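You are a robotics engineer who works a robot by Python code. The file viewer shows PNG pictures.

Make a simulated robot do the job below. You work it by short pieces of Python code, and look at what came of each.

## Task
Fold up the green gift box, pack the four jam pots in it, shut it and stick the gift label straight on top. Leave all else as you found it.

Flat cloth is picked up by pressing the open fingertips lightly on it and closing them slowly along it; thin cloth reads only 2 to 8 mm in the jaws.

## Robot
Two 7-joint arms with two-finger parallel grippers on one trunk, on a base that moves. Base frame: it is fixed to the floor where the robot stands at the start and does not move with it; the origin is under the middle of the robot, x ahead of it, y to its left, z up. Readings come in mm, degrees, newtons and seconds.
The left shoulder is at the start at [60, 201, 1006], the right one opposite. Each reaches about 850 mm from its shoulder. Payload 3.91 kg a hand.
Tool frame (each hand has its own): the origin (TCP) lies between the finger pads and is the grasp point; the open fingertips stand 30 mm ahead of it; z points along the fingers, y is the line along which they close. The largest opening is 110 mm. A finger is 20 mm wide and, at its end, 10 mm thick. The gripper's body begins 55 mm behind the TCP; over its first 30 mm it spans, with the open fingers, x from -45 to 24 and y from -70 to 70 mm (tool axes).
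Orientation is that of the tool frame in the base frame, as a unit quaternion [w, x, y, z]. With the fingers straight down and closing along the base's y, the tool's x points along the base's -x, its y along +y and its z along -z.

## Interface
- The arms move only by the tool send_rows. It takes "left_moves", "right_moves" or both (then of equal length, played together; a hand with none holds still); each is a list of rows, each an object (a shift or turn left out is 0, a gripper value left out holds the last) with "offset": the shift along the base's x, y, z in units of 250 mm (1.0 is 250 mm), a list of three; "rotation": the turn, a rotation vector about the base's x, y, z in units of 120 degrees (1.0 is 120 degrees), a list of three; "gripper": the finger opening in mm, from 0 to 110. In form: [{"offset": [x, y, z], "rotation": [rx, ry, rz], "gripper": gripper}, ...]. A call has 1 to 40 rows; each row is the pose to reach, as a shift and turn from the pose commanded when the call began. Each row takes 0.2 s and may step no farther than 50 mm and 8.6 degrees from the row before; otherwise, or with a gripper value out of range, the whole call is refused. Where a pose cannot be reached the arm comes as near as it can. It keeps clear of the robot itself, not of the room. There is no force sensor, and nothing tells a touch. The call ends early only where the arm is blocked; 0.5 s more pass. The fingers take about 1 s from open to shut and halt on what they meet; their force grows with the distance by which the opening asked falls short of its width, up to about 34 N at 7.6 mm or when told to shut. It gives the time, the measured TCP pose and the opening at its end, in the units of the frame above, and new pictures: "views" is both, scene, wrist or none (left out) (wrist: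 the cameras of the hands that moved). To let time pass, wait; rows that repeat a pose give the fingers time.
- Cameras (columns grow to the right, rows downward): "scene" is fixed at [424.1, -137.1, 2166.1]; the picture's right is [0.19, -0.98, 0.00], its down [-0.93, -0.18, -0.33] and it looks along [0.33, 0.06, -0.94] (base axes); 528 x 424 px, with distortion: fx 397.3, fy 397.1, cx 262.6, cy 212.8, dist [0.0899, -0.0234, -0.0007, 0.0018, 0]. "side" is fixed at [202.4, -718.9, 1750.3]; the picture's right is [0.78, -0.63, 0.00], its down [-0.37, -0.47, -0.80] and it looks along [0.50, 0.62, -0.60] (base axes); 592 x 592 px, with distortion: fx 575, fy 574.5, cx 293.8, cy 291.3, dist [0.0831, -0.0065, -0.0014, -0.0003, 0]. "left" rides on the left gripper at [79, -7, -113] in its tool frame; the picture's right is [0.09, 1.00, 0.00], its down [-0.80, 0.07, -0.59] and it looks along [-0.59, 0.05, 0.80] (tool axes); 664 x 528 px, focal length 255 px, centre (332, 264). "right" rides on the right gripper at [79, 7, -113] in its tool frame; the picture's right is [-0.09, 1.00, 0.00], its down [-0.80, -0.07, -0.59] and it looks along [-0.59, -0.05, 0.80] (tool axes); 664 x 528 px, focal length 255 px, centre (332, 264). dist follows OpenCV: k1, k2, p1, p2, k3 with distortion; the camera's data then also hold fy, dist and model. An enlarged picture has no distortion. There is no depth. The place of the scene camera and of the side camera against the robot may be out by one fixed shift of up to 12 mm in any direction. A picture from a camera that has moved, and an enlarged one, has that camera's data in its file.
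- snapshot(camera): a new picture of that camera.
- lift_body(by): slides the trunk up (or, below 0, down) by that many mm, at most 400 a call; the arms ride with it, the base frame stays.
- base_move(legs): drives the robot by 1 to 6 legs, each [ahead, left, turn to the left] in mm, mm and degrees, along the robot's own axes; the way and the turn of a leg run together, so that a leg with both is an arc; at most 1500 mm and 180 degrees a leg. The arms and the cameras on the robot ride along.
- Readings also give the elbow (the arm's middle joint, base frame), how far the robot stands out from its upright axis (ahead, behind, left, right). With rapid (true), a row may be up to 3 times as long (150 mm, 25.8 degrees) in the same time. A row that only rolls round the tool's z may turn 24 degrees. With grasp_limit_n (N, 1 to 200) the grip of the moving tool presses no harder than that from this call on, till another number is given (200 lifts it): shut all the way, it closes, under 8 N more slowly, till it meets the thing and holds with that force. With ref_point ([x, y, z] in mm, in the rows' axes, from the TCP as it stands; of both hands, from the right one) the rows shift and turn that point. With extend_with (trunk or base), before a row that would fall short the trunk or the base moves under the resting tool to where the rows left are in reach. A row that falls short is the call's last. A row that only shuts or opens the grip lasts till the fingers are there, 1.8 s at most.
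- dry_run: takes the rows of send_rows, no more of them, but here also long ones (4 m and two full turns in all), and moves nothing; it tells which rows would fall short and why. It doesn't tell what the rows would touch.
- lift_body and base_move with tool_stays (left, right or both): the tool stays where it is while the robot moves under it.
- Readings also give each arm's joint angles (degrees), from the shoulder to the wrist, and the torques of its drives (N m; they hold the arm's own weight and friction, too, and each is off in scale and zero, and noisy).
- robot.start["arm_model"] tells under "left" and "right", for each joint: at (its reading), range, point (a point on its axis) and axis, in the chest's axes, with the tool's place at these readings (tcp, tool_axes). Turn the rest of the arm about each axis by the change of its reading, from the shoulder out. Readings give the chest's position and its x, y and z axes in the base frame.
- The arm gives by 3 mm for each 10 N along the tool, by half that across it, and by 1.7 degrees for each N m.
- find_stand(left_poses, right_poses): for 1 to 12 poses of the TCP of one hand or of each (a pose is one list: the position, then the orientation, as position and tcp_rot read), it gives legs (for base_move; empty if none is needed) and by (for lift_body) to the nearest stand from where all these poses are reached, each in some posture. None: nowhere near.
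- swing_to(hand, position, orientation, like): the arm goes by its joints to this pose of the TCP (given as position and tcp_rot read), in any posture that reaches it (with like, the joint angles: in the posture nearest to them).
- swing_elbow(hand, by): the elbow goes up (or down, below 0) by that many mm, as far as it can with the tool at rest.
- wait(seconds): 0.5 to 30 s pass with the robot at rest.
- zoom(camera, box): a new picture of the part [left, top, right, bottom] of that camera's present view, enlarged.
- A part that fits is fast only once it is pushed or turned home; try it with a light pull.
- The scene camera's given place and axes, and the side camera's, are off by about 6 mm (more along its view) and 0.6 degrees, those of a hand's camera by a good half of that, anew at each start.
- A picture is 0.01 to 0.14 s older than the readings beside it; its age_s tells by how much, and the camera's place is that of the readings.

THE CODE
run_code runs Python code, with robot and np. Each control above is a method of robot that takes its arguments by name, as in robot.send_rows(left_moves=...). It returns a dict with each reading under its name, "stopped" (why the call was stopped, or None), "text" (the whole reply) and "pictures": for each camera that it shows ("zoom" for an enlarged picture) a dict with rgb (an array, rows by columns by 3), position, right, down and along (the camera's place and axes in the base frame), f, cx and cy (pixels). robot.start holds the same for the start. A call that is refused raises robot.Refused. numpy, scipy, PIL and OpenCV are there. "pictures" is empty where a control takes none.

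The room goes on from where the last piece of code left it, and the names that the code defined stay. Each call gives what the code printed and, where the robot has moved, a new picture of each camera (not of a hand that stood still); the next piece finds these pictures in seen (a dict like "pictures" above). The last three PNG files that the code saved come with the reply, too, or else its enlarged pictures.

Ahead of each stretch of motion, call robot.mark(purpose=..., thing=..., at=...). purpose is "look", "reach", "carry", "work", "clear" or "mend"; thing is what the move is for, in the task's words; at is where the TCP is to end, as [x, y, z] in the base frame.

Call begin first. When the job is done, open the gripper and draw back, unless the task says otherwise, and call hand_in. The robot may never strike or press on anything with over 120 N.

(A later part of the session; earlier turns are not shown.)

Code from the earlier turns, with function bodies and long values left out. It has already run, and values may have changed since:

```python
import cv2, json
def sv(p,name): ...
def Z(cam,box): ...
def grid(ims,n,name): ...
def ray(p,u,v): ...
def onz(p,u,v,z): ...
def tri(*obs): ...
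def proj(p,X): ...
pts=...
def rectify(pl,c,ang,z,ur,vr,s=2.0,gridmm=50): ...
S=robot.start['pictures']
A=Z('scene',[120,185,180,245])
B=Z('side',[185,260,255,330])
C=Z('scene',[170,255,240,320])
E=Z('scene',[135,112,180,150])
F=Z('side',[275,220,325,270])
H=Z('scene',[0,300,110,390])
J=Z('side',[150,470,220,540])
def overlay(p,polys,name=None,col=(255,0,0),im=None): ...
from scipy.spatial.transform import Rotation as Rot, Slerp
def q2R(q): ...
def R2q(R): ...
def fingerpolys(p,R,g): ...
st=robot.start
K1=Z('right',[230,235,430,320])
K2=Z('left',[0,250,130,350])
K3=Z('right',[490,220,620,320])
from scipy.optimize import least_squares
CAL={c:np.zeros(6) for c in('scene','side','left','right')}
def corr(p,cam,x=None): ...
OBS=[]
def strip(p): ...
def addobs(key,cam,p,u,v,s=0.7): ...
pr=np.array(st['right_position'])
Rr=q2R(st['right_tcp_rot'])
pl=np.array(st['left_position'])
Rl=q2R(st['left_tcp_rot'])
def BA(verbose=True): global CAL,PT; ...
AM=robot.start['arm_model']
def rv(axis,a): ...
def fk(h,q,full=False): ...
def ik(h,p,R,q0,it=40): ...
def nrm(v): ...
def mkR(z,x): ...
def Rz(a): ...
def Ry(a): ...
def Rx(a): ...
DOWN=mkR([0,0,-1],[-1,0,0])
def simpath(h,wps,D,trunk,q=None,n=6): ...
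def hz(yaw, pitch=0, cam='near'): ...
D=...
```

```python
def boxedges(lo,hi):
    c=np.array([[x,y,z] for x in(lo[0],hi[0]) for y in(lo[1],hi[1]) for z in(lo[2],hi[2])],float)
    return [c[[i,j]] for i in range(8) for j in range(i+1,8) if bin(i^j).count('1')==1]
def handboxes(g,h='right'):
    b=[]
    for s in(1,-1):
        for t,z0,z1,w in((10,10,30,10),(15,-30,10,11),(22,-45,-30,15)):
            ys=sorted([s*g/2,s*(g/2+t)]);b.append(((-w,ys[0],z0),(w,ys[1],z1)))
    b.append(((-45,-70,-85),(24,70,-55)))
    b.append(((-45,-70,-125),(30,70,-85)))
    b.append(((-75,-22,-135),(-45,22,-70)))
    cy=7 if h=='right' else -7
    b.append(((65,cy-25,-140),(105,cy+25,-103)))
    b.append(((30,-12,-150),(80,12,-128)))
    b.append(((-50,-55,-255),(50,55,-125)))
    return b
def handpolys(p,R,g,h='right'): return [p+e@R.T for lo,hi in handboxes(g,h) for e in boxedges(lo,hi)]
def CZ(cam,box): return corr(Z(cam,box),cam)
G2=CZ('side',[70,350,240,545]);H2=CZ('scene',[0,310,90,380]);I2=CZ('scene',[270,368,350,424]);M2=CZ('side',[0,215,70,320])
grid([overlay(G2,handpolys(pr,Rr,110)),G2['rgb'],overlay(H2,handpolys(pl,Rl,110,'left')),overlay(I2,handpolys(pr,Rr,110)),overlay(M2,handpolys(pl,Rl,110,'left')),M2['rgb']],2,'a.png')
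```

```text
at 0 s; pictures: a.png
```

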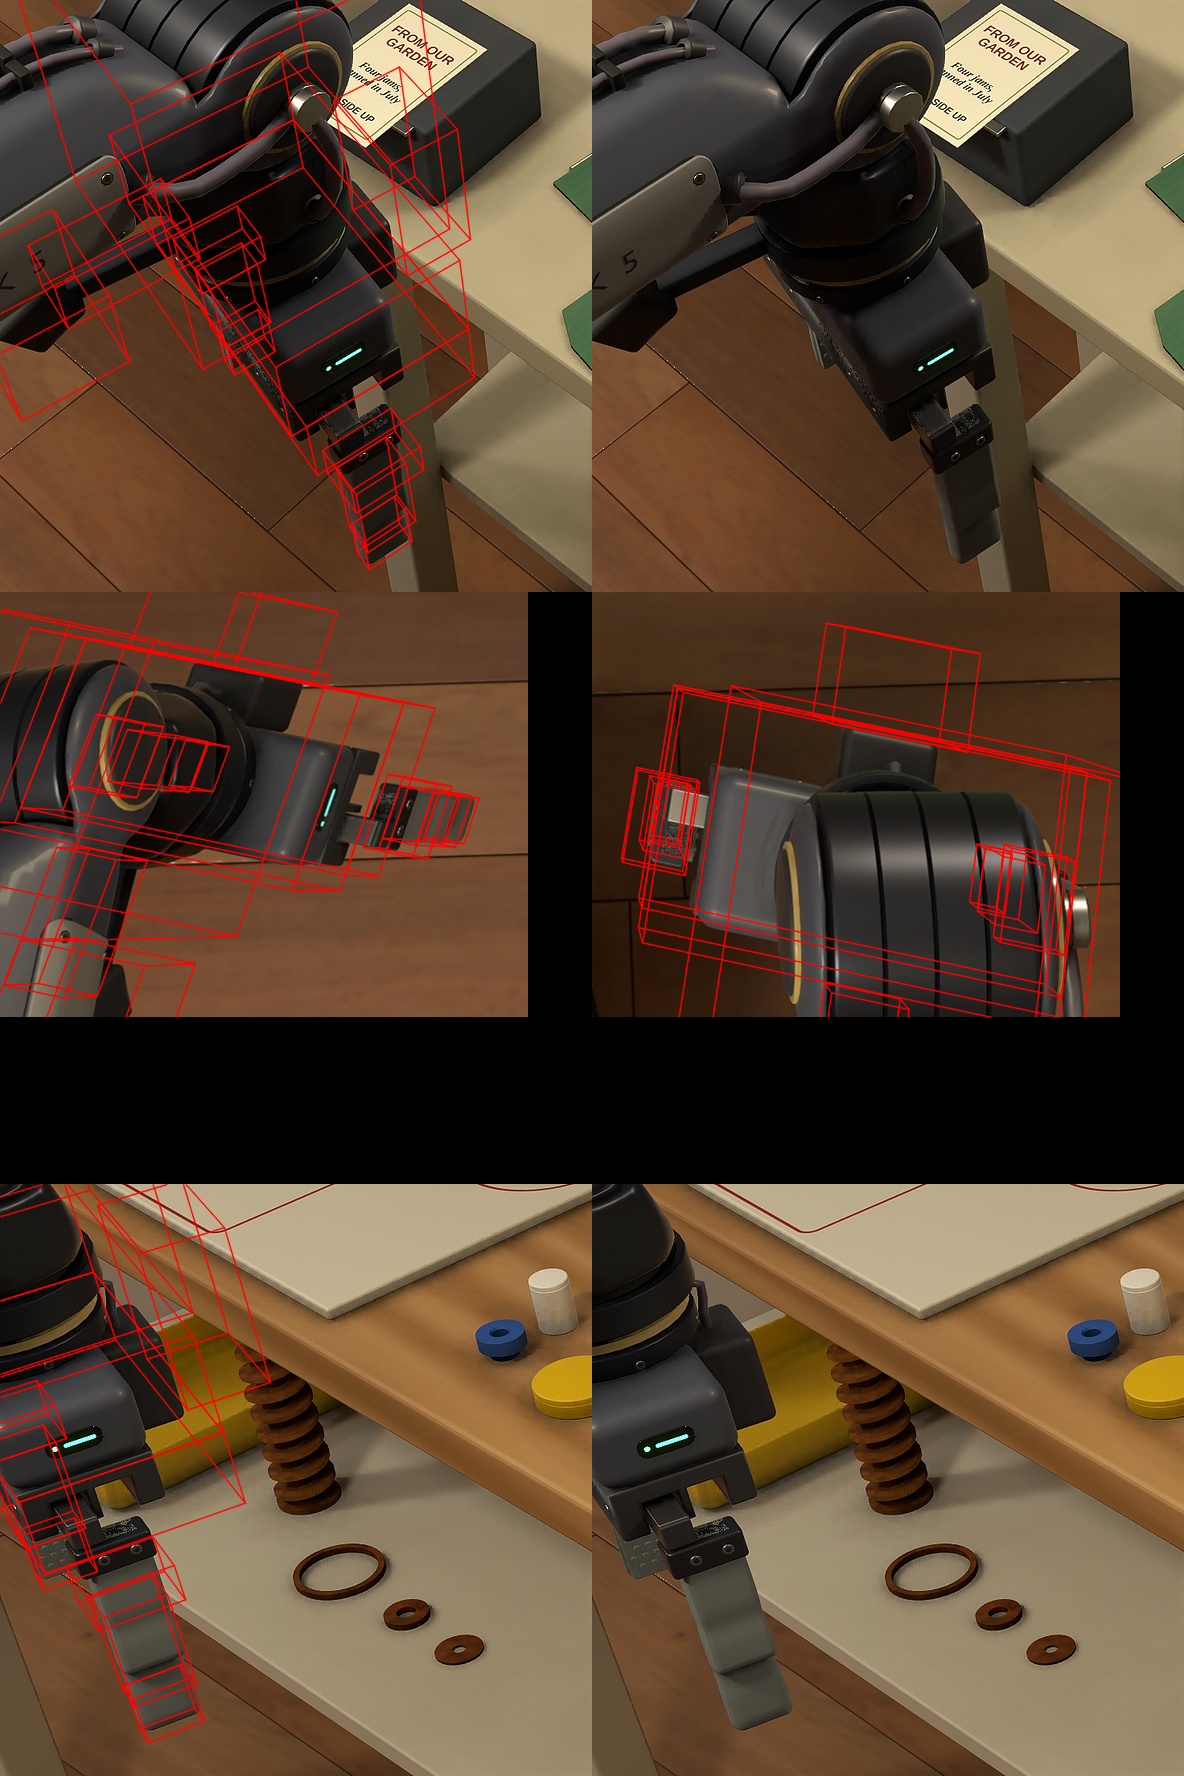

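```python
from scipy.interpolate import PchipInterpolator, CubicHermiteSpline
def handboxes(g,h='right'):
    b=[]
    for s in(1,-1):
        for t,z0,z1,w in((10,8,30,10),(15,-45,8,10.5),(17,-55,-45,14)):
            ys=sorted([s*g/2,s*(g/2+t)]);b.append(((-w,ys[0],z0),(w,ys[1],z1)))
    cy=7 if h=='right' else -7
    b+=[((-24,-58,-112),(24,58,-55)),((-46,-17,-115),(-24,17,-72)),((68,cy-22,-145),(105,cy+22,-105)),((30,-10,-150),(80,10,-128)),((-38,-38,-170),(38,38,-112)),((-45,-45,-245),(45,45,-170))]
    return b
HB=['tipA','midA','rootA','tipB','midB','rootB','body','block','cam','bracket','flange','wrist']
CMD={};LAST={}
def sync(r,hands=('left','right')):
    for h in hands:
        g=CMD[h][2] if h in CMD else 110.
        CMD[h]=(np.array(r[h+'_position'],float),q2R(r[h+'_tcp_rot']),g)
def note(r):
    for k,v in r.items():
        if k not in('pictures','text'): LAST[k]=v
def meas(h): return np.array(LAST[h+'_position'],float),q2R(LAST[h+'_tcp_rot']),LAST[h+'_opening']
sync(robot.start);note(robot.start)
def path(start,wps):
    # wps: (p,R,g,nrows); smooth through the way points, at rest at both ends
    if isinstance(start,str): start=CMD[start]
    ts=[0];ps=[start[0]];Rs=[start[1]];gs=[start[2]]
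    for p,R,g,n in wps:
        ts.append(ts[-1]+n);ps.append(ps[-1] if p is None else np.array(p,float));Rs.append(Rs[-1] if R is None else R);gs.append(gs[-1] if g is None else g)
    qs=[Rot.from_matrix(R).as_quat() for R in Rs]
    for i in range(1,len(qs)):
        if qs[i]@qs[i-1]<0: qs[i]=-qs[i]
    Y=np.hstack([np.array(ps),np.array(qs),np.array(gs,float)[:,None]]);ts=np.array(ts,float)
    d=PchipInterpolator(ts,Y).derivative()(ts)
    d[0]=0.4*(Y[1]-Y[0])/(ts[1]-ts[0]);d[-1]=0.3*(Y[-1]-Y[-2])/(ts[-1]-ts[-2])
    Yi=CubicHermiteSpline(ts,Y,d)(np.arange(1,ts[-1]+1))
    return [(y[:3],Rot.from_quat(y[3:7]).as_matrix(),float(np.clip(y[7],0,110))) for y in Yi]
def steps(start,tr):
    if isinstance(start,str): start=CMD[start]
    a=[start]+list(tr)
    return (round(max(np.linalg.norm(b[0]-c[0]) for b,c in zip(a,a[1:])),1),round(max(np.degrees(Rot.from_matrix(c[1]@b[1].T).magnitude()) for b,c in zip(a,a[1:])),1))
def torows(h,tr):
    p0,R0,_=CMD[h]
    return [{'offset':((p-p0)/250).tolist(),'rotation':(np.degrees(Rot.from_matrix(R@R0.T).as_rotvec())/120).tolist(),'gripper':float(g)} for p,R,g in tr]
def padto(tr,n): return list(tr)+[tr[-1]]*(n-len(tr))
def dry(left=None,right=None):
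    n=max(len(t) for t in(left,right) if t);kw={}
    for h,t in(('left',left),('right',right)):
        if t:
            print(h,len(t),'rows, max step',steps(h,t));t=padto(t,n)
            if n>40: t=[t[i] for i in np.unique(np.round(np.linspace(0,n-1,40)).astype(int))]
            kw[h+'_moves']=torows(h,t)
    r=robot.dry_run(**kw);print(r['text'][:1200]);return r
def report(hands):
    for h in hands:
        p,R,g=meas(h);c=CMD[h]
        print(h,'p',p,'dp',p-c[0],'dR',np.degrees(Rot.from_matrix(R@c[1].T).as_rotvec()),'g',g,'q',np.round(LAST[h+'_joint angles']).astype(int),'tau',np.round(LAST[h+'_joint torques'],2).tolist())
def go(left=None,right=None,**extra):
    n=max(len(t) for t in(left,right) if t);T_={h:padto(t,n) for h,t in(('left',left),('right',right)) if t}
    for i in range(0,n,40):
        r=robot.send_rows(**{h+'_moves':torows(h,t[i:i+40]) for h,t in T_.items()},**extra);note(r)
        for h,t in T_.items(): CMD[h]=t[i:i+40][-1]
        if r['stopped']:
            print('STOPPED',r['stopped']);print(r['text'][:800]);report(T_);sync(r,T_);raise RuntimeError('stopped')
    print('t',r['time_s']);report(T_);return r
# box model: frame = floor centre on the top face of the card
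class Fr:
    def __init__(s,c,ang): s.c=np.array(c,float);s.ang=ang;s.R=Rz(ang)
    def w(s,p): return s.c+np.array(p,float)@s.R.T
    def l(s,p): return (np.array(p,float)-s.c)@s.R
    def tip(s,tip,R,g,n,off=(0,0,30)):
        Rw=s.R@R;return (s.w(tip)-Rw@np.array(off,float),Rw,g,n)
def hinge(M,p,ax,a):
    R=rv(ax,np.radians(a));H=np.eye(4);H[:3,:3]=R;H[:3,3]=np.array(p)-R@np.array(p,float);return M@H
ANG0=dict(front=0,back=0,lid=0,tuck=0,efL=0,efR=0,ebL=0,ebR=0,flL=0,flR=0,oL=0,oR=0,rL=0,rR=0,iL=0,iR=0)
def panels(**kw):
    a={**ANG0,**kw};I4=np.eye(4);o={}
    def add(n,M,pl): o[n]=np.array([[u,v,0,1] for u,v in pl],float)@M.T[:,:3]
    add('floor',I4,[(-74,-117.5),(74,-117.5),(74,117.5),(-74,117.5)])
    Mf=hinge(I4,(-74,0,0),(0,1,0),a['front']);add('front',Mf,[(-74,-115),(-74,115),(-147.5,115),(-147.5,-115)])
    Mb=hinge(I4,(74,0,0),(0,-1,0),a['back']);add('back',Mb,[(74,-115),(74,115),(149,115),(149,-115)])
    Ml=hinge(Mb,(149,0,0),(0,-1,0),a['lid']);add('lid',Ml,[(149,-107),(149,107),(292.5,107),(292.5,-107)])
    add('tuck',hinge(Ml,(292.5,0,0),(0,-1,0),a['tuck']),[(292.5,-101.5),(292.5,101.5),(343,101.5),(355,95),(360.5,83),(360.5,-83),(355,-95),(343,-101.5)])
    for s,n in((1,'L'),(-1,'R')):
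        ear=[(77,114.5),(77,184),(130.5,184),(143,159),(146,114.5)]
        add('ef'+n,hinge(Mf,(0,s*114.5,0),(s,0,0),a['ef'+n]),[(-u,s*v) for u,v in ear])
        add('eb'+n,hinge(Mb,(0,s*114.5,0),(s,0,0),a['eb'+n]),[(u,s*v) for u,v in ear])
        add('fl'+n,hinge(Ml,(0,s*107,0),(s,0,0),a['fl'+n]),[(u,s*v) for u,v in[(151,107),(154,122),(165,138),(185,155),(212,172),(262.5,172),(285,107)]])
        Mo=hinge(I4,(0,s*117.5,0),(s,0,0),a['o'+n]);add('o'+n,Mo,[(-75,s*117.5),(75,s*117.5),(75,s*193),(-75,s*193)])
        Mr=hinge(Mo,(0,s*193,0),(s,0,0),a['r'+n]);add('r'+n,Mr,[(-71,s*193),(71,s*193),(71,s*199.5),(-71,s*199.5)])
        add('i'+n,hinge(Mr,(0,s*199.5,0),(s,0,0),a['i'+n]),[(-71,s*199.5),(71,s*199.5),(68,s*271.5),(-68,s*271.5)])
    return o
def ppolys(F,**kw): return [F.w(np.vstack([p,p[:1]])) for p in panels(**kw).values()]
# table edge
Ea=CZ('scene',[165,290,215,330]);Eb=CZ('scene',[435,285,485,325])
F0=Fr(np.mean([PT[k] for k in('baseBL','baseFL','baseBR','baseFR')],0)*[1,1,0]+[0,0,824.3],np.degrees(np.arctan2(*(PT['lidFarL']+PT['lidFarR']-PT['frontwall_L']-PT['frontwall_R'])[[1,0]])))
print(F0.c,F0.ang)
W=CZ('scene',[225,160,415,330]);W2=CZ('side',[235,340,530,592])
grid([Ea['rgb'],Eb['rgb'],overlay(W,ppolys(F0)),overlay(W2,ppolys(F0))],2,'a.png')
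```

```text
[ 736.8 -268.4  824.3] 3.879825685338183
at 0 s; pictures: a.png
```

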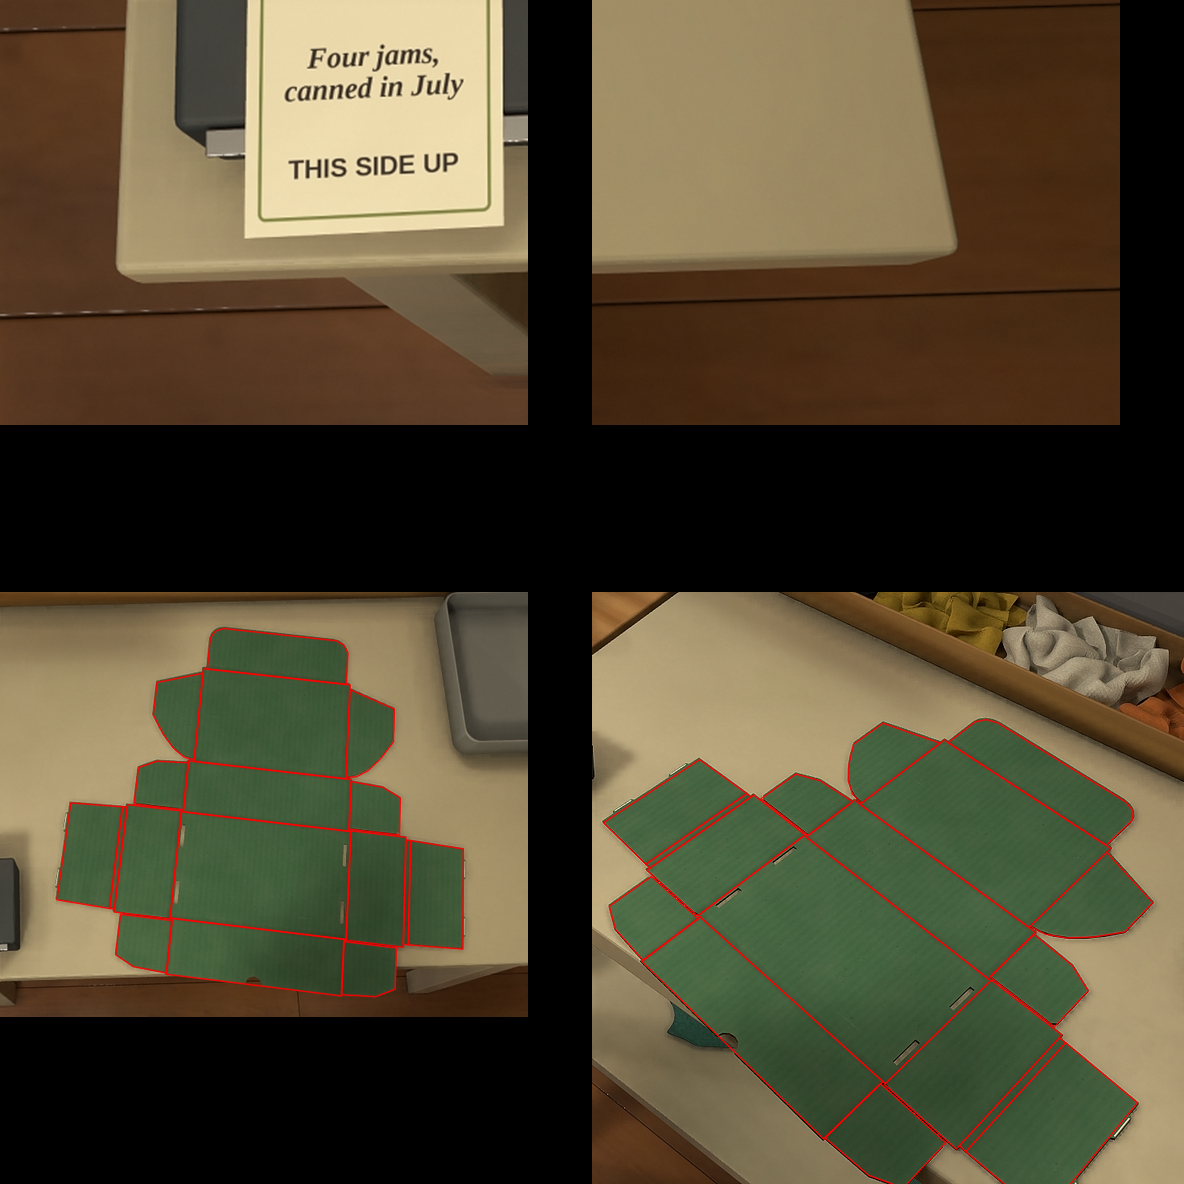

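```python
TL=onz(Ea,117,272,821);TR=onz(Eb,365,252,821);print(TL,TR,np.linalg.norm(TL-TR))
tang=np.degrees(np.arctan2(*(TL-TR)[[1,0]]))-90;print(tang)
FT=Fr((TL+TR)/2*[1,1,0]+[0,0,821.5],tang)   # table frame: middle of the front edge
print('blank in table frame',FT.l(F0.c),'edge u at v',[(v,round(-FT.l(F0.w([0,v,0]))[0]/np.cos(np.radians(tang-F0.ang)),1)) for v in(0,-50,-70,-90,-110)])
def leg_to(x,y,hd):
    x0,y0,h0=LAST['robot x, y, heading'];d=Rz(-h0)@[x-x0,y-y0,0];th=np.radians(hd-h0)
    M=np.eye(2) if abs(th)<1e-6 else np.array([[np.sin(th),-(1-np.cos(th))],[1-np.cos(th),np.sin(th)]])/th
    a,l=np.linalg.solve(M,d[:2]);return [float(a),float(l),float(hd-h0)]
FP=Fr(FT.w([48,-10,2.8]),tang)   # where the blank is to be folded
stand=FP.w([-520,0,0]);print(FP.c,stand,leg_to(stand[0],stand[1],tang))
robot.mark(purpose='reach',thing='green gift box',at=[float(x) for x in stand*[1,1,0]+Rz(tang)@[365,-255,1107]])
r=robot.base_move(legs=[leg_to(stand[0],stand[1],tang)]);note(r);sync(r);print(r['text'])
```

```text
[509.1 169.1 821. ] [ 714.3 -762.5  821. ] 953.9141730233765
12.426518672286264
blank in table frame [128.2   0.7   2.8] edge u at v [(0, np.float64(-129.7)), (-50, np.float64(-122.2)), (-70, np.float64(-119.2)), (-90, np.float64(-116.2)), (-110, np.float64(-113.2))]
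[ 660.7 -296.1  824.3] [ 152.9 -408.   824.3] [106.55368774009601, -424.1223418290495, 12.126518672286263]
time_s: 3.0
left_position: [426.3, 84.8, 1031.1]
left_tcp_rot: [-0.001, -0.107, 0.994, 0.0]
left_opening: 109.9
left_joint angles: [22.1, 5.3, -0.5, 92.7, -19.1, 75.0, -18.8]
left_joint torques: [-4.28, -5.6, 0.92, -6.14, 0.09, -0.07, 0.08]
left_elbow: [169.6, -73.2, 1316.3]
right_position: [560.6, -582.7, 1108.9]
right_tcp_rot: [0.0, -0.107, 0.994, -0.001]
right_opening: 110.2
right_joint angles: [7.2, -0.3, 17.3, 95.9, -19.7, 88.2, 11.5]
right_joint torques: [-1.77, -6.03, 2.04, -6.61, 0.0, 0.08, 0.04]
right_elbow: [274.3, -706.7, 1324.7]
trunk travel left (down, up): [-450.0, 140.0]
robot x, y, heading: [149.4, -412.8, 12.2]
stands out: [423.0, 287.0, 495.0, 384.0]
chest position: [151.7, -409.5, 1005.7]
chest axes: [[0.9772, 0.2123, -0.0012], [-0.2123, 0.9772, -0.0001], [0.0011, 0.0004, 1.0]]
at 3 s; pictures: scene, right, left, side
```

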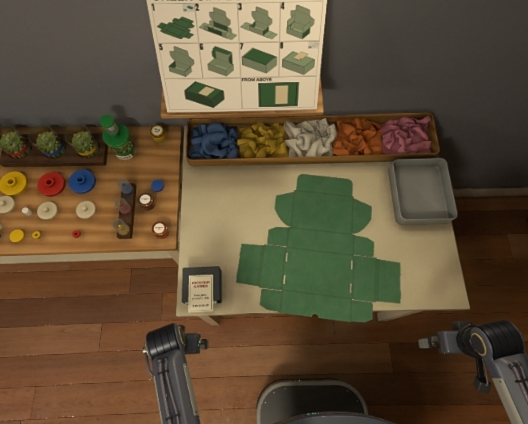

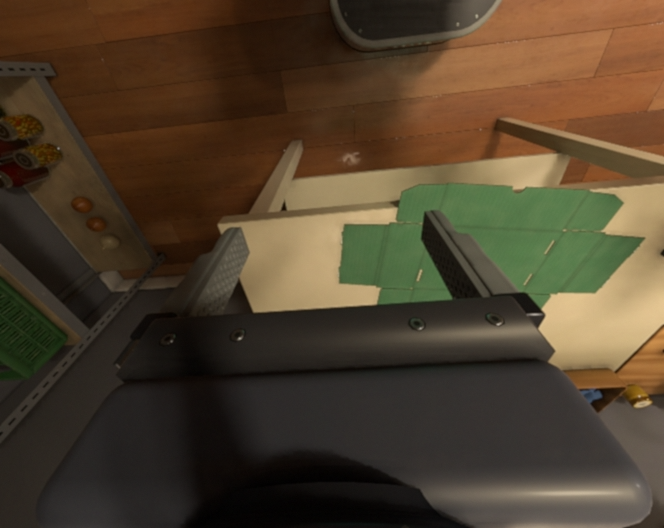

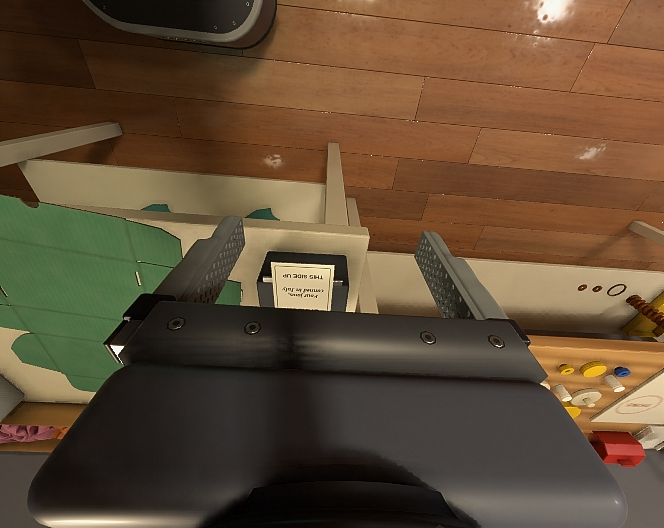

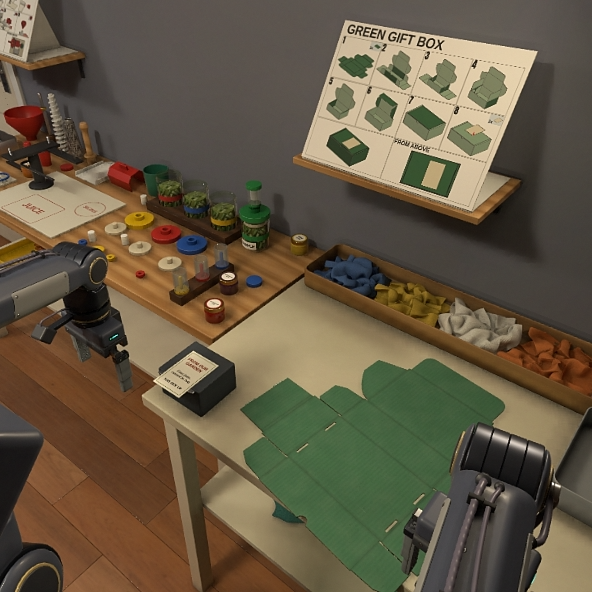

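```python
K1=CZ('right',[330,170,500,305]);K2=CZ('right',[490,175,660,310]);K3=CZ('left',[0,185,190,336]);K4=CZ('left',[240,210,380,321])
marks=[[X] for X in PT.values()]+[[TL],[TR]]
grid([overlay(k,marks) for k in(K1,K2,K3,K4)],2,'a.png')
N1=CZ('side',[65,320,145,400]);N2=CZ('scene',[410,320,470,368]);N3=CZ('scene',[165,320,225,368])
grid([overlay(N1,fingerpolys(*meas('left'))),overlay(N2,fingerpolys(*meas('right'))),overlay(N3,fingerpolys(*meas('left')))],2,'b.png')
```

```text
at 3 s; pictures: a.png, b.png
```

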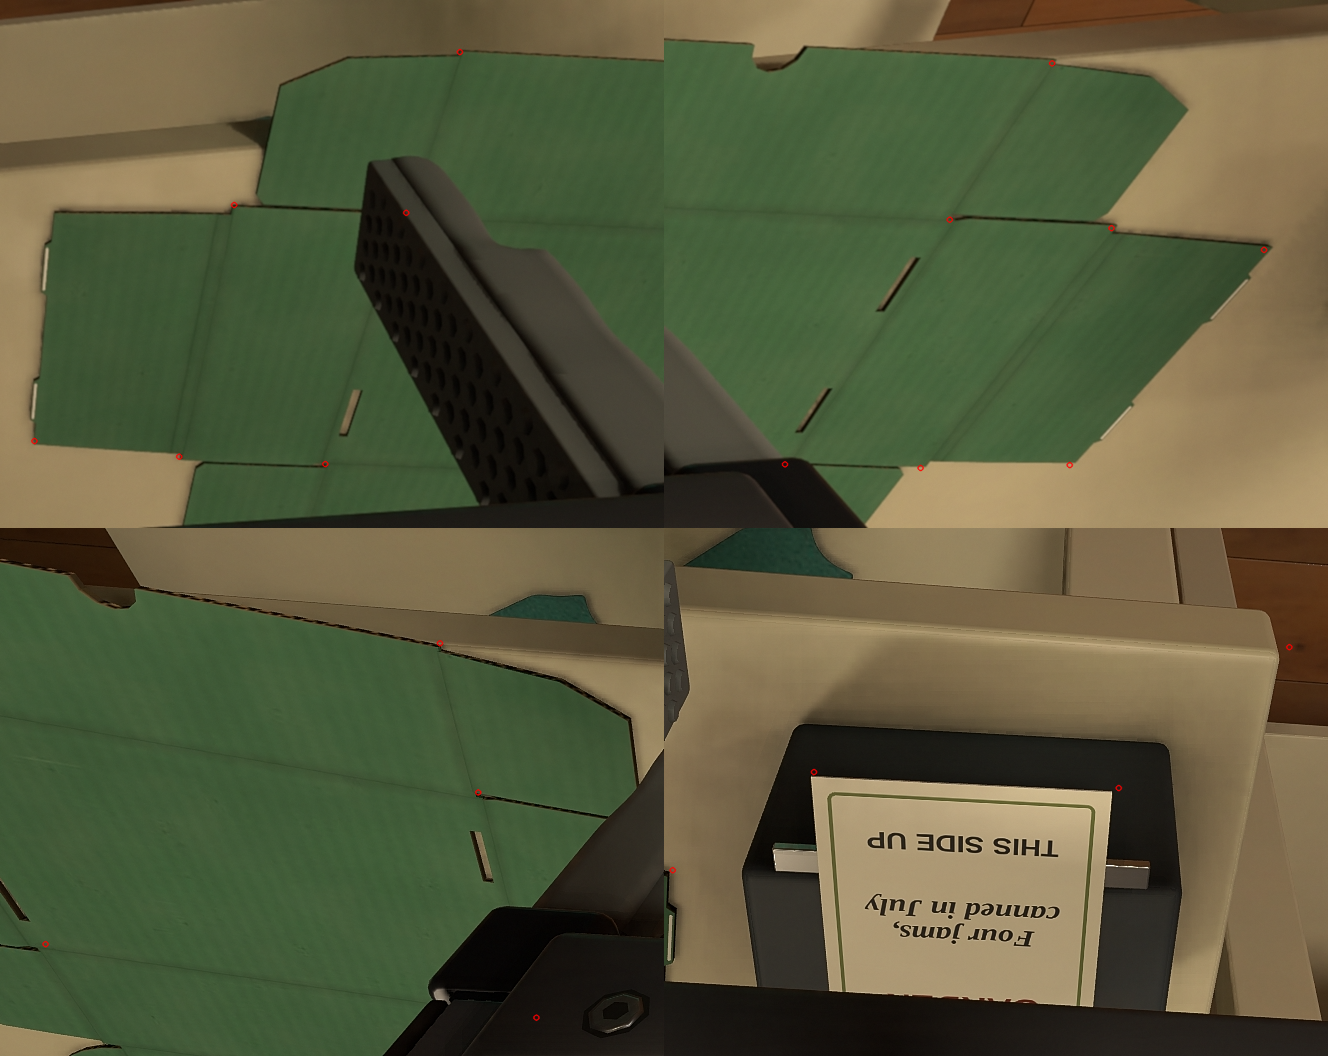

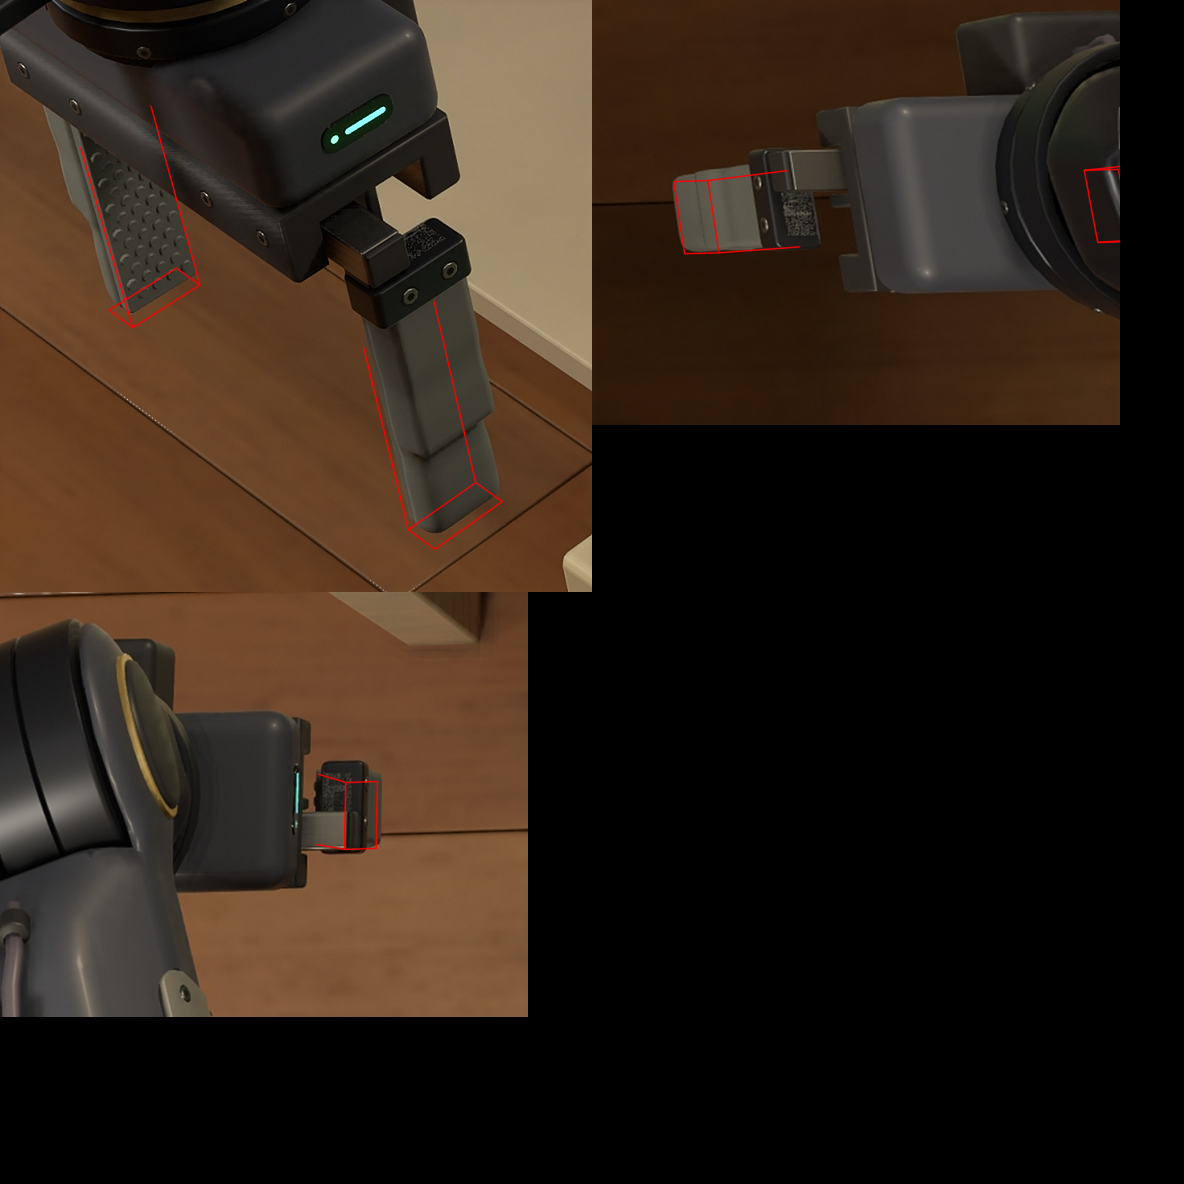

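```python
for k,u,v in(('frontwall_R',460,53),('Rout_front',233,208),('Rin_back',35,444),('Rout_back',180,459),('baseBR',325,466)): addobs(k,'right',K1,u,v,1.0)
for k,u,v in(('frontwall_L',390,61),('baseFL',289,220),('Lout_front',452,226),('Lin_front',607,248),('Lin_back',410,463),('Lout_back',262,468)): addobs(k,'right',K2,u,v,1.0)
for k,u,v in(('frontwall_L',440,119),('baseFL',478,268),('baseBR',40,421)): addobs(k,'left',K3,u,v,1.0)
for k,u,v in(('labFR',147,248),('labFL',448,264)): addobs(k,'left',K4,u,v,1.0)
p_,R_,_=meas('left');addobs(p_+R_@[0,55,29],'side',N1,165,296,1.0);addobs(p_+R_@[0,-64,29],'scene',N3,381,218,1.0)
p_,R_,_=meas('right');addobs(p_+R_@[0,64,29],'scene',N2,86,215,1.0)
BA()
print(np.array([PT[k][2] for k in pts]))
F0=Fr(np.mean([PT[k] for k in('baseBL','baseFL','baseBR','baseFR')],0)*[1,1,0]+[0,0,np.mean([PT[k][2] for k in pts])],np.degrees(np.arctan2(*(PT['lidFarL']+PT['lidFarR']-PT['frontwall_L']-PT['frontwall_R'])[[1,0]])))
ZT=F0.c[2]-3
TL=onz(corr(Ea['raw'],'scene'),117,272,ZT-1);TR=onz(corr(Eb['raw'],'scene'),365,252,ZT-1);tang=np.degrees(np.arctan2(*(TL-TR)[[1,0]]))-90
FT=Fr((TL+TR)/2*[1,1,0]+[0,0,ZT],tang);FP=Fr(FT.w([48,-10,3]),tang);print(F0.c,F0.ang,FT.c,tang,FP.c)
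Rg=hz(52,0,'left')
gr=np.array([-132,-62,-1.5])  # finger-tip centre in the blank's frame
zg=Rg[:,2]
trR=path('right',[F0.tip(gr-zg*110+[0,-40,120],hz(55,40,'left'),70,13),F0.tip(gr-zg*45,Rg,40,11)])
print([FT.l(F0.w(gr+Rg@[s*10,0,0])) for s in(1,-1)])
r=dry(right=trR);print(r.keys())
```

```text
scene [-2.66, -10.94, 0.03, 0.36, 0.09, -0.06]
side [5.02, -7.33, 6.01, 0.18, 0.37, -0.28]
left [-0.13, -3.22, -1.66, 0.37, -0.06, 0.02]
right [1.52, -0.08, -0.25, -0.19, -0.26, 0.11]
shift [8.9 3.7 2.6] rms 0.3990023633928214
  big [ 439.9   22.3 1002.1] scene [-2.9  0.5]
[825.  825.4 825.3 825.2 827.9 826.5 825.8 825.5 826.7 827.1 826.  826.9 826.  825.1 826.  825.  825.1]
[ 736.5 -269.1  825.9] 3.9302765785304183 [ 611.6 -298.1  822.9] 12.49263976601975 [ 660.6 -297.5  825.9]
[array([-18.4, -33.1,   1.5]), array([ -4.6, -47.6,   1.5])]
right 24 rows, max step (np.float64(18.8), np.float64(6.5))
every row is in reach
dict_keys(['stopped', 'text', 'every row is in reach', 'pictures'])
at 3 s; pictures: scene, side
```

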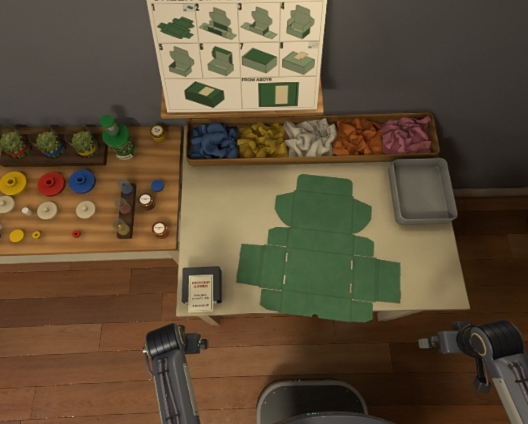

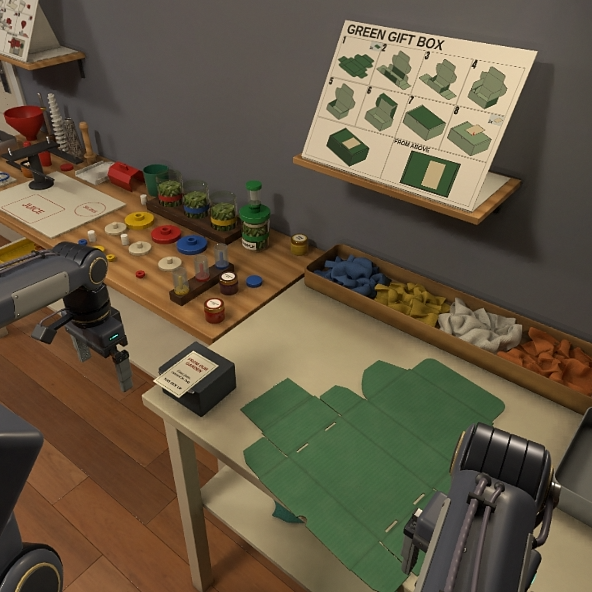

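```python
def sdbox(Pl,lo,hi):
    lo=np.array(lo,float);hi=np.array(hi,float);d=np.abs(Pl-(lo+hi)/2)-(hi-lo)/2
    return np.linalg.norm(np.maximum(d,0),axis=-1)+np.minimum(d.max(-1),0)
def boxpts(lo,hi,step=6):
    out=[]
    for e in boxedges(lo,hi):
        n=max(2,int(np.linalg.norm(e[1]-e[0])/step)+1);out.append(e[0]+np.linspace(0,1,n)[:,None]*(e[1]-e[0]))
    return np.vstack(out)
from matplotlib.path import Path as MPath
def _flatpts():
    o={}
    for n,p in panels().items():
        q=p[:,:2];lo=q.min(0);hi=q.max(0)
        g=np.stack(np.meshgrid(np.arange(lo[0],hi[0],5),np.arange(lo[1],hi[1],5)),-1).reshape(-1,2);g=g[MPath(q).contains_points(g)]
        e=[a+np.linspace(0,1,max(2,int(np.linalg.norm(b-a)/3)))[:,None]*(b-a) for a,b in zip(q,np.roll(q,1,0))]
        allp=np.vstack([g]+e);Aq=np.hstack([q,np.ones((len(q),1))])
        o[n]=np.hstack([allp,np.ones((len(allp),1))])@np.linalg.pinv(Aq)
    return o
FLAT=_flatpts()
def panelpts(F,**kw): return {n:F.w(FLAT[n]@p) for n,p in panels(**kw).items()}
dl=FT.l(PT['labBR']);print('label BR in table frame',dl,FT.l(PT['labFL']),FT.l(PT['labFR']),FT.l(PT['labBL']))
dBR=FT.l(tri((corr(C,'scene'),359,74),(corr(D_:=Z('side',[160,335,245,420]),'side'),517,199))[0]);print(dBR)
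OBST={'table':((0,-477,-35),(680,477,0)),'disp':((18,dBR[1]-2,0),(dBR[0]+2,dBR[1]+122,78)),'bin':((255,-480,0),(510,-285,70)),'trough':((505,-480,0),(680,480,90))}
def clear(h,tr,F=None,angs=None,other=None,thr=12,skip=()):
    best={}
    for i,(p,R,g) in enumerate(tr):
        a=angs(i) if callable(angs) else (angs or {})
        pp=panelpts(F,**a) if F is not None else {}
        if other is not None:
            oh,ot=other;o=ot[min(i,len(ot)-1)];pp['HAND']=np.vstack([o[0]+boxpts(lo,hi,8)@o[1].T for lo,hi in handboxes(o[2],oh)])
        for nm,(lo,hi) in zip(HB,handboxes(g,h)):
            Xw=FT.l(p+boxpts(lo,hi)@R.T)
            for on,(l2,h2) in OBST.items():
                d=sdbox(Xw,l2,h2).min();k=(nm,on)
                if d<best.get(k,(thr,))[0]: best[k]=(d,i)
            for on,X in pp.items():
                if on in skip: continue
                d=sdbox((X-p)@R,lo,hi).min();k=(nm,on)
                if d<best.get(k,(thr,))[0]: best[k]=(d,i)
    print(h,'near:',', '.join('%s-%s %.0f@%d'%(k[0],k[1],d,i) for k,(d,i) in sorted(best.items(),key=lambda x:x[1][0])))
def mark(purpose,thing,tr): robot.mark(purpose=purpose,thing=thing,at=[round(float(x),1) for x in tr[-1][0]])
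trR=path('right',[F0.tip(gr-zg*110+[0,-40,120],hz(55,40,'left'),70,11),F0.tip(gr-zg*45,Rg,36,10)])
print(steps('right',trR));clear('right',trR,F0,thr=25)
```

```text
Traceback (most recent call last):
  File "code17", line 9, in <module>
    from matplotlib.path import Path as MPath
ModuleNotFoundError: No module named 'matplotlib'
at 3 s; pictures: none, as the robot has not moved
```

```python
def _flatpts():
    o={}
    for n,p in panels().items():
        q=p[:,:2];lo=q.min(0);hi=q.max(0)
        g=np.stack(np.meshgrid(np.arange(lo[0],hi[0],5),np.arange(lo[1],hi[1],5)),-1).reshape(-1,2)
        g=g[[cv2.pointPolygonTest(q.astype(np.float32),(float(a),float(b)),False)>=0 for a,b in g]]
        e=[a+np.linspace(0,1,max(2,int(np.linalg.norm(b-a)/3)))[:,None]*(b-a) for a,b in zip(q,np.roll(q,1,0))]
        allp=np.vstack([g]+e);Aq=np.hstack([q,np.ones((len(q),1))])
        o[n]=np.hstack([allp,np.ones((len(allp),1))])@np.linalg.pinv(Aq)
    return o
FLAT=_flatpts()
def panelpts(F,**kw): return {n:F.w(FLAT[n]@p) for n,p in panels(**kw).items()}
dl=FT.l(PT['labBR']);print('label in table frame',dl,FT.l(PT['labFL']),FT.l(PT['labFR']),FT.l(PT['labBL']))
dBR=FT.l(tri((corr(C,'scene'),359,74),(corr(Z('side',[160,335,245,420]),'side'),517,199))[0]);print(dBR)
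OBST={'table':((0,-477,-35),(680,477,0)),'disp':((18,dBR[1]-2,0),(dBR[0]+2,dBR[1]+122,78)),'bin':((255,-480,0),(510,-285,70)),'trough':((505,-480,0),(680,480,90))}
def clear(h,tr,F=None,angs=None,other=None,thr=12,skip=()):
    best={}
    for i,(p,R,g) in enumerate(tr):
        a=angs(i) if callable(angs) else (angs or {})
        pp=panelpts(F,**a) if F is not None else {}
        if other is not None:
            oh,ot=other;o=ot[min(i,len(ot)-1)];pp['HAND']=np.vstack([o[0]+boxpts(lo,hi,8)@o[1].T for lo,hi in handboxes(o[2],oh)])
        for nm,(lo,hi) in zip(HB,handboxes(g,h)):
            Xw=FT.l(p+boxpts(lo,hi)@R.T)
            for on,(l2,h2) in OBST.items():
                d=sdbox(Xw,l2,h2).min();k=(nm,on)
                if d<best.get(k,(thr,))[0]: best[k]=(d,i)
            for on,X in pp.items():
                if on in skip: continue
                d=sdbox((X-p)@R,lo,hi).min();k=(nm,on)
                if d<best.get(k,(thr,))[0]: best[k]=(d,i)
    print(h,'near:',', '.join('%s-%s %.0f@%d'%(k[0],k[1],d,i) for k,(d,i) in sorted(best.items(),key=lambda x:x[1][0])))
def mark(purpose,thing,tr): robot.mark(purpose=purpose,thing=thing,at=[round(float(x),1) for x in tr[-1][0]])
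trR=path('right',[F0.tip(gr-zg*110+[0,-40,120],hz(55,40,'left'),70,11),F0.tip(gr-zg*45,Rg,36,10)])
print(steps('right',trR));clear('right',trR,F0,thr=25)
```

```text
label in table frame [116.1 350.8  76.1] [  1.1 424.5  74.8] [  2.2 348.7  75.1] [115.3 426.9  75.2]
[142.2 329.3  76. ]
(np.float64(20.7), np.float64(7.7))
right near: tipB-front 13@18, tipB-efR 14@18, tipA-front 17@20, tipA-efR 20@20, midA-front 25@20
at 3 s; pictures: 075_zoom.png
```

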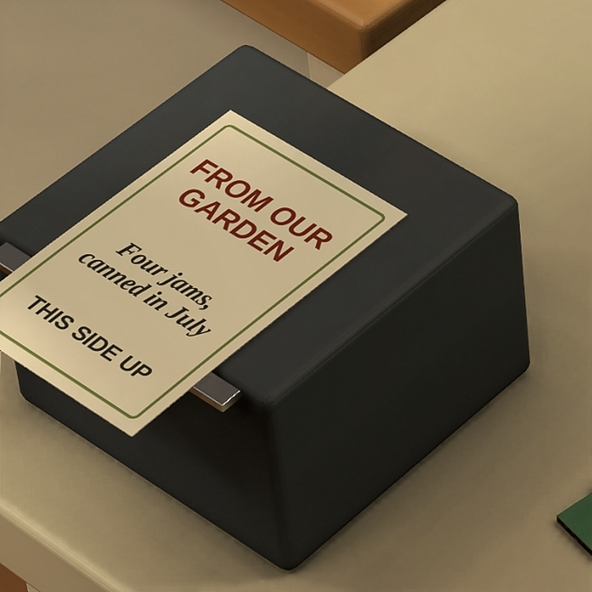

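```python
trR=path('right',[F0.tip(gr-zg*120+[0,-40,120],hz(55,40,'left'),70,11),F0.tip(gr-zg*50,Rg,36,10)])
mark('reach','green gift box',trR);go(right=trR)
k=corr(robot.snapshot(camera='right')['pictures']['right'],'right')
k2=CZ('right',[230,150,450,325])
grid([overlay(k2,ppolys(F0)+fingerpolys(*meas('right')))],1,'a.png')
```

```text
t 8.2
right p [ 563.6 -405.3  823.7] dp [-0.7  1.  -0.7] dR [-0.   0.3  0.1] g 36.5 q [  19   66   -4  132  119   88 -119] tau [-3.68, -12.41, 1.99, 2.58, -0.67, 1.07, 0.11]
at 8 s; pictures: scene, right, side, a.png
```

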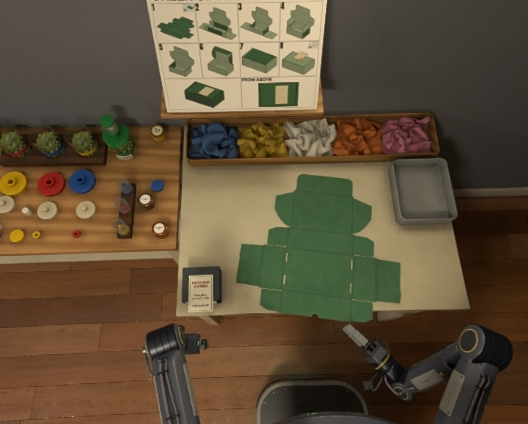

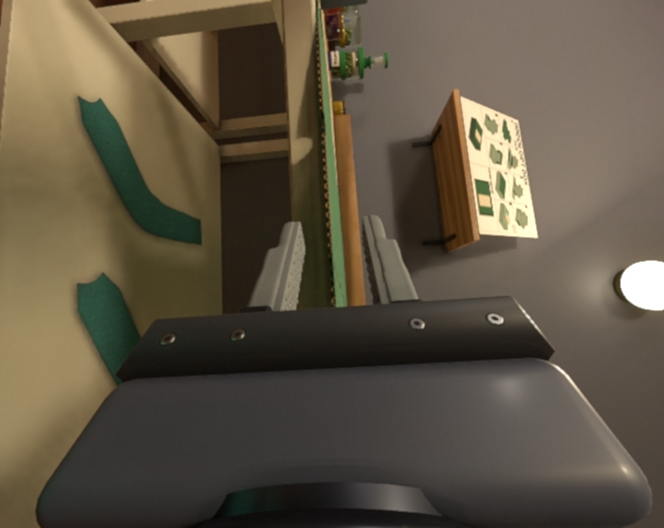

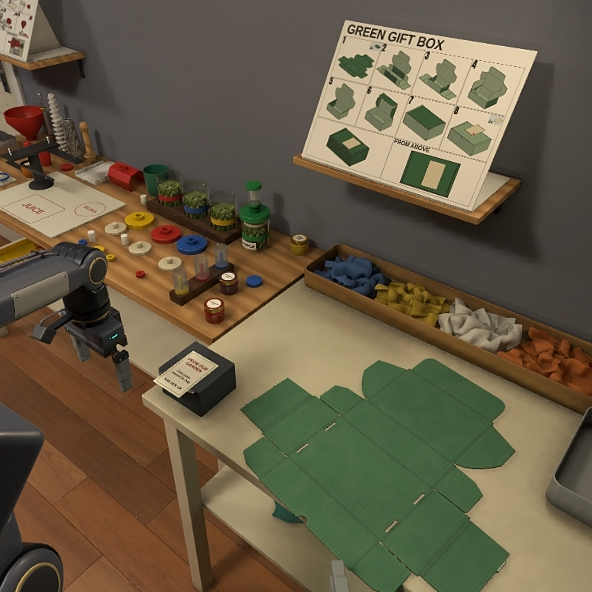

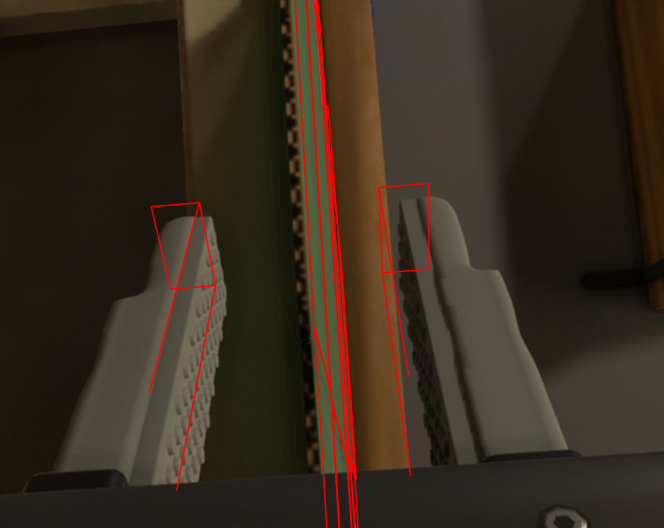

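```python
kl=CZ('left',[200,200,464,330]);kr=CZ('right',[270,195,400,298]);kr2=CZ('right',[285,0,385,80])
grid([kl['rgb'],kr['rgb'],kr2['rgb'],CZ('left',[205,205,265,253])['rgb']],2,'a.png')
print(kl['rgb'].shape)
```

```text
(528, 664, 3)
at 8 s; pictures: a.png
```

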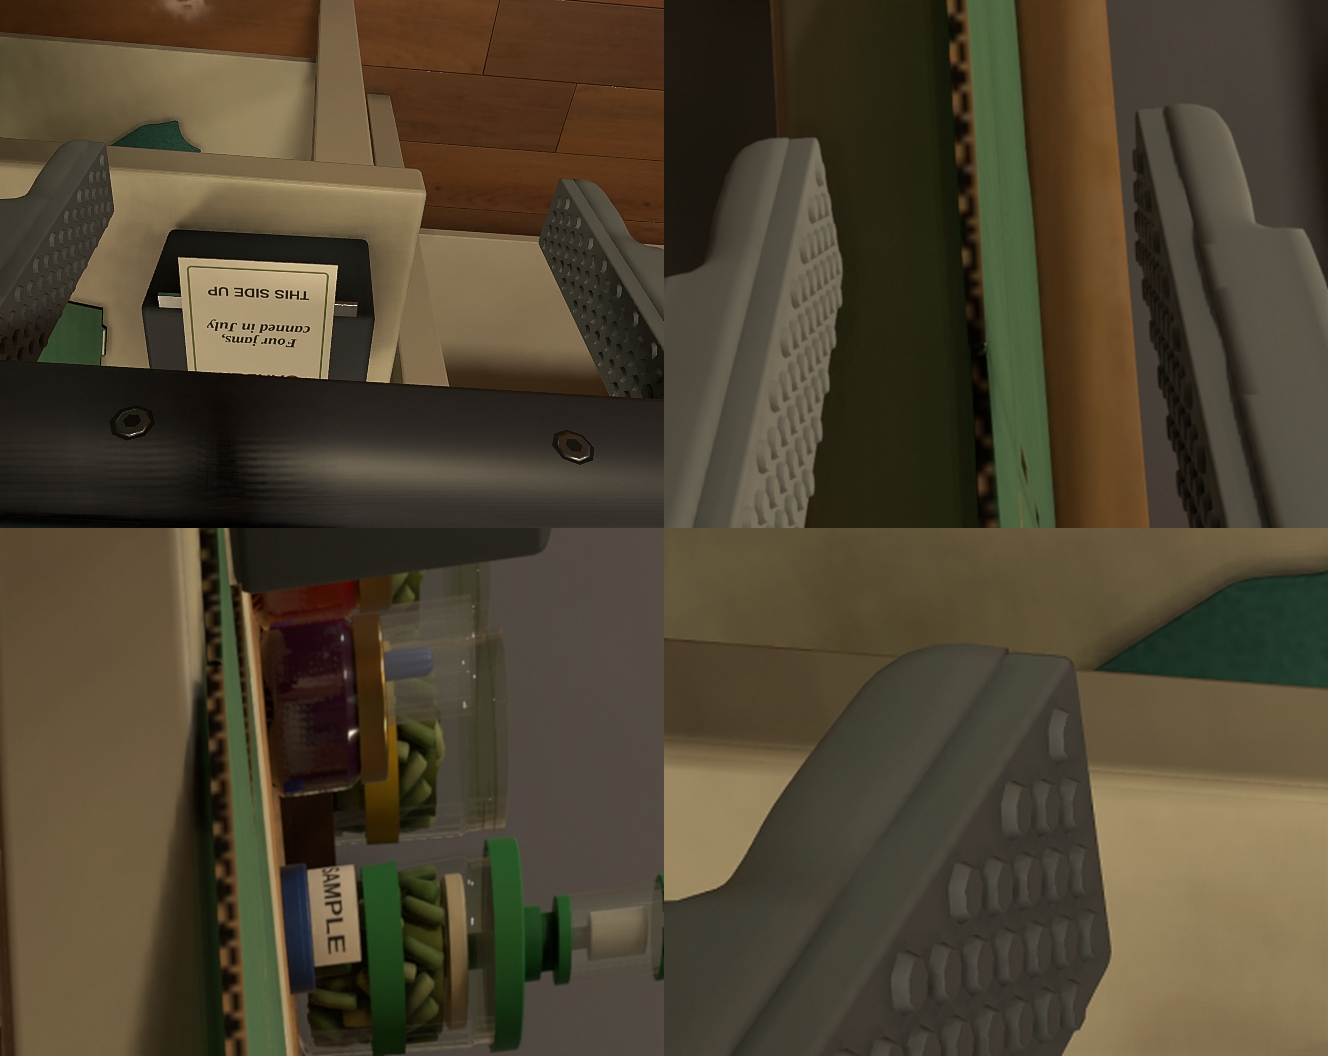

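```python
p_,R_,g_=meas('left')
for t,u,v in(((9.7,-55.5,29.7),105,141),((-9.7,-55.5,29.7),114,211),((9.7,55.5,29.7),558,180),((-9.7,55.5,29.7),539,244)): addobs(p_+R_@t,'left',kl,u,v,0.6)
p_,R_,g_=meas('right')
for t,u,v in(((9.7,-18.7,29.7),153,138),((-9.7,-18.7,29.7),177,268),((9.7,18.7,29.7),473,109)): addobs(p_+R_@t,'right',kr,u,v,0.6)
BA()
def reF0():
    return Fr(np.mean([PT[k] for k in('baseBL','baseFL','baseBR','baseFR')],0)*[1,1,0]+[0,0,np.mean([PT[k][2] for k in pts])],np.degrees(np.arctan2(*(PT['lidFarL']+PT['lidFarR']-PT['frontwall_L']-PT['frontwall_R'])[[1,0]])))
F0=reF0();print(F0.c,F0.ang)
def onplane(p,u,v,F,axis,val):
    o,d=ray(p,u,v);ol=F.l(o);dl=d@F.R;return ol+dl*(val-ol[axis])/dl[axis]
k=corr(kr['raw'],'right');k2_=corr(kr2['raw'],'right')
for u,v in((304,20),(285,20),(311,170),(291,170),(333,500),(313,500)): print(onplane(k,u,v,F0,0,-147.5))
for u,v in((229,250),(211,250)): print(onplane(k2_,u,v,F0,0,-147.5))
```

```text
scene [-4.26, -14.2, 0.38, 0.18, 0.18, -0.08]
side [7.36, -8.9, 4.52, 0.05, 0.28, -0.17]
left [0.81, -4.38, -1.18, 0.47, -0.13, -0.02]
right [-1.7, -2.41, 0.18, -0.28, -0.08, 0.15]
shift [11.4  4.3  3.5] rms 0.4876893803564294
  big [ 439.9   22.3 1002.1] scene [-3.   0.1]
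  big [ 572.2 -375.2  842.4] right [-1.1 -0.1]
[ 736.  -270.   824.3] 3.925102214800641
[-147.5  -67.    -1.5]
[-147.5  -66.8   -4.2]
[-147.5  -90.    -1.8]
[-147.5  -89.8   -4.5]
[-147.5 -135.6   -1.4]
[-147.5 -135.4   -4. ]
[-147.5   93.8   -2.1]
[-147.5   94.2   -4.6]
at 8 s; pictures: none, as the robot has not moved
```

```python
F0.c[2]=823.0;ZT=820.2
TL=onz(corr(Ea['raw'],'scene'),117,272,ZT-1);TR=onz(corr(Eb['raw'],'scene'),365,252,ZT-1);tang=np.degrees(np.arctan2(*(TL-TR)[[1,0]]))-90
FT=Fr((TL+TR)/2*[1,1,0]+[0,0,ZT],tang);FP=Fr(FT.w([48,-10,2.8]),tang);print(FT.c,tang,FP.c)
gr=np.array([-133,-62,-0.8])
trR=path('right',[F0.tip(gr,Rg,14,5)]);trR+=[(trR[-1][0],trR[-1][1],0.)]
clear('right',trR,F0,thr=10)
mark('reach','green gift box',trR);go(right=trR)
def side_R(az,el,cam=1):
    z=Rz(az)@Ry(el)@np.array([1,0,0.]);return mkR(z,[0,0,cam])
RL=side_R(-92,30)
trL=path('left',[FP.tip([20,330,170],Slerp([0,1],Rot.from_matrix([DOWN,RL]))(0.55).as_matrix(),40,10),FP.tip([132,205,25],RL,0,11)])
trR=path('right',[FP.tip(gr+[0,0,100],Rg,0,15)])
clear('left',trL,FP,thr=30);dry(left=trL,right=trR)
```

```text
[ 611.1 -299.5  820.2] 12.49043728953589 [ 660.1 -298.8  823. ]
right near: tipA-front -1@5, midA-front -1@5, tipB-front 1@5, midB-front 1@5, tipB-table 6@4, tipA-table 6@5
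t 10.2
right p [ 591.8 -364.7  822. ] dp [ 1.1  1.1 -0.2] dR [-0.1  0.1  0.1] g 2.9 q [  14   68    1  126  126   84 -117] tau [-4.16, -12.62, 2.71, 1.47, -0.6, 1.15, 0.05]
left near: body-disp 0@20, flange-disp 1@19, wrist-disp 11@20, block-disp 16@17, tipA-table 19@20, tipB-table 19@20, midA-table 30@20, midB-table 30@20
left 21 rows, max step (np.float64(25.5), np.float64(7.0))
right 15 rows, max step (np.float64(11.2), np.float64(0.8))
every row is in reach
at 10 s; pictures: scene, right, side
```

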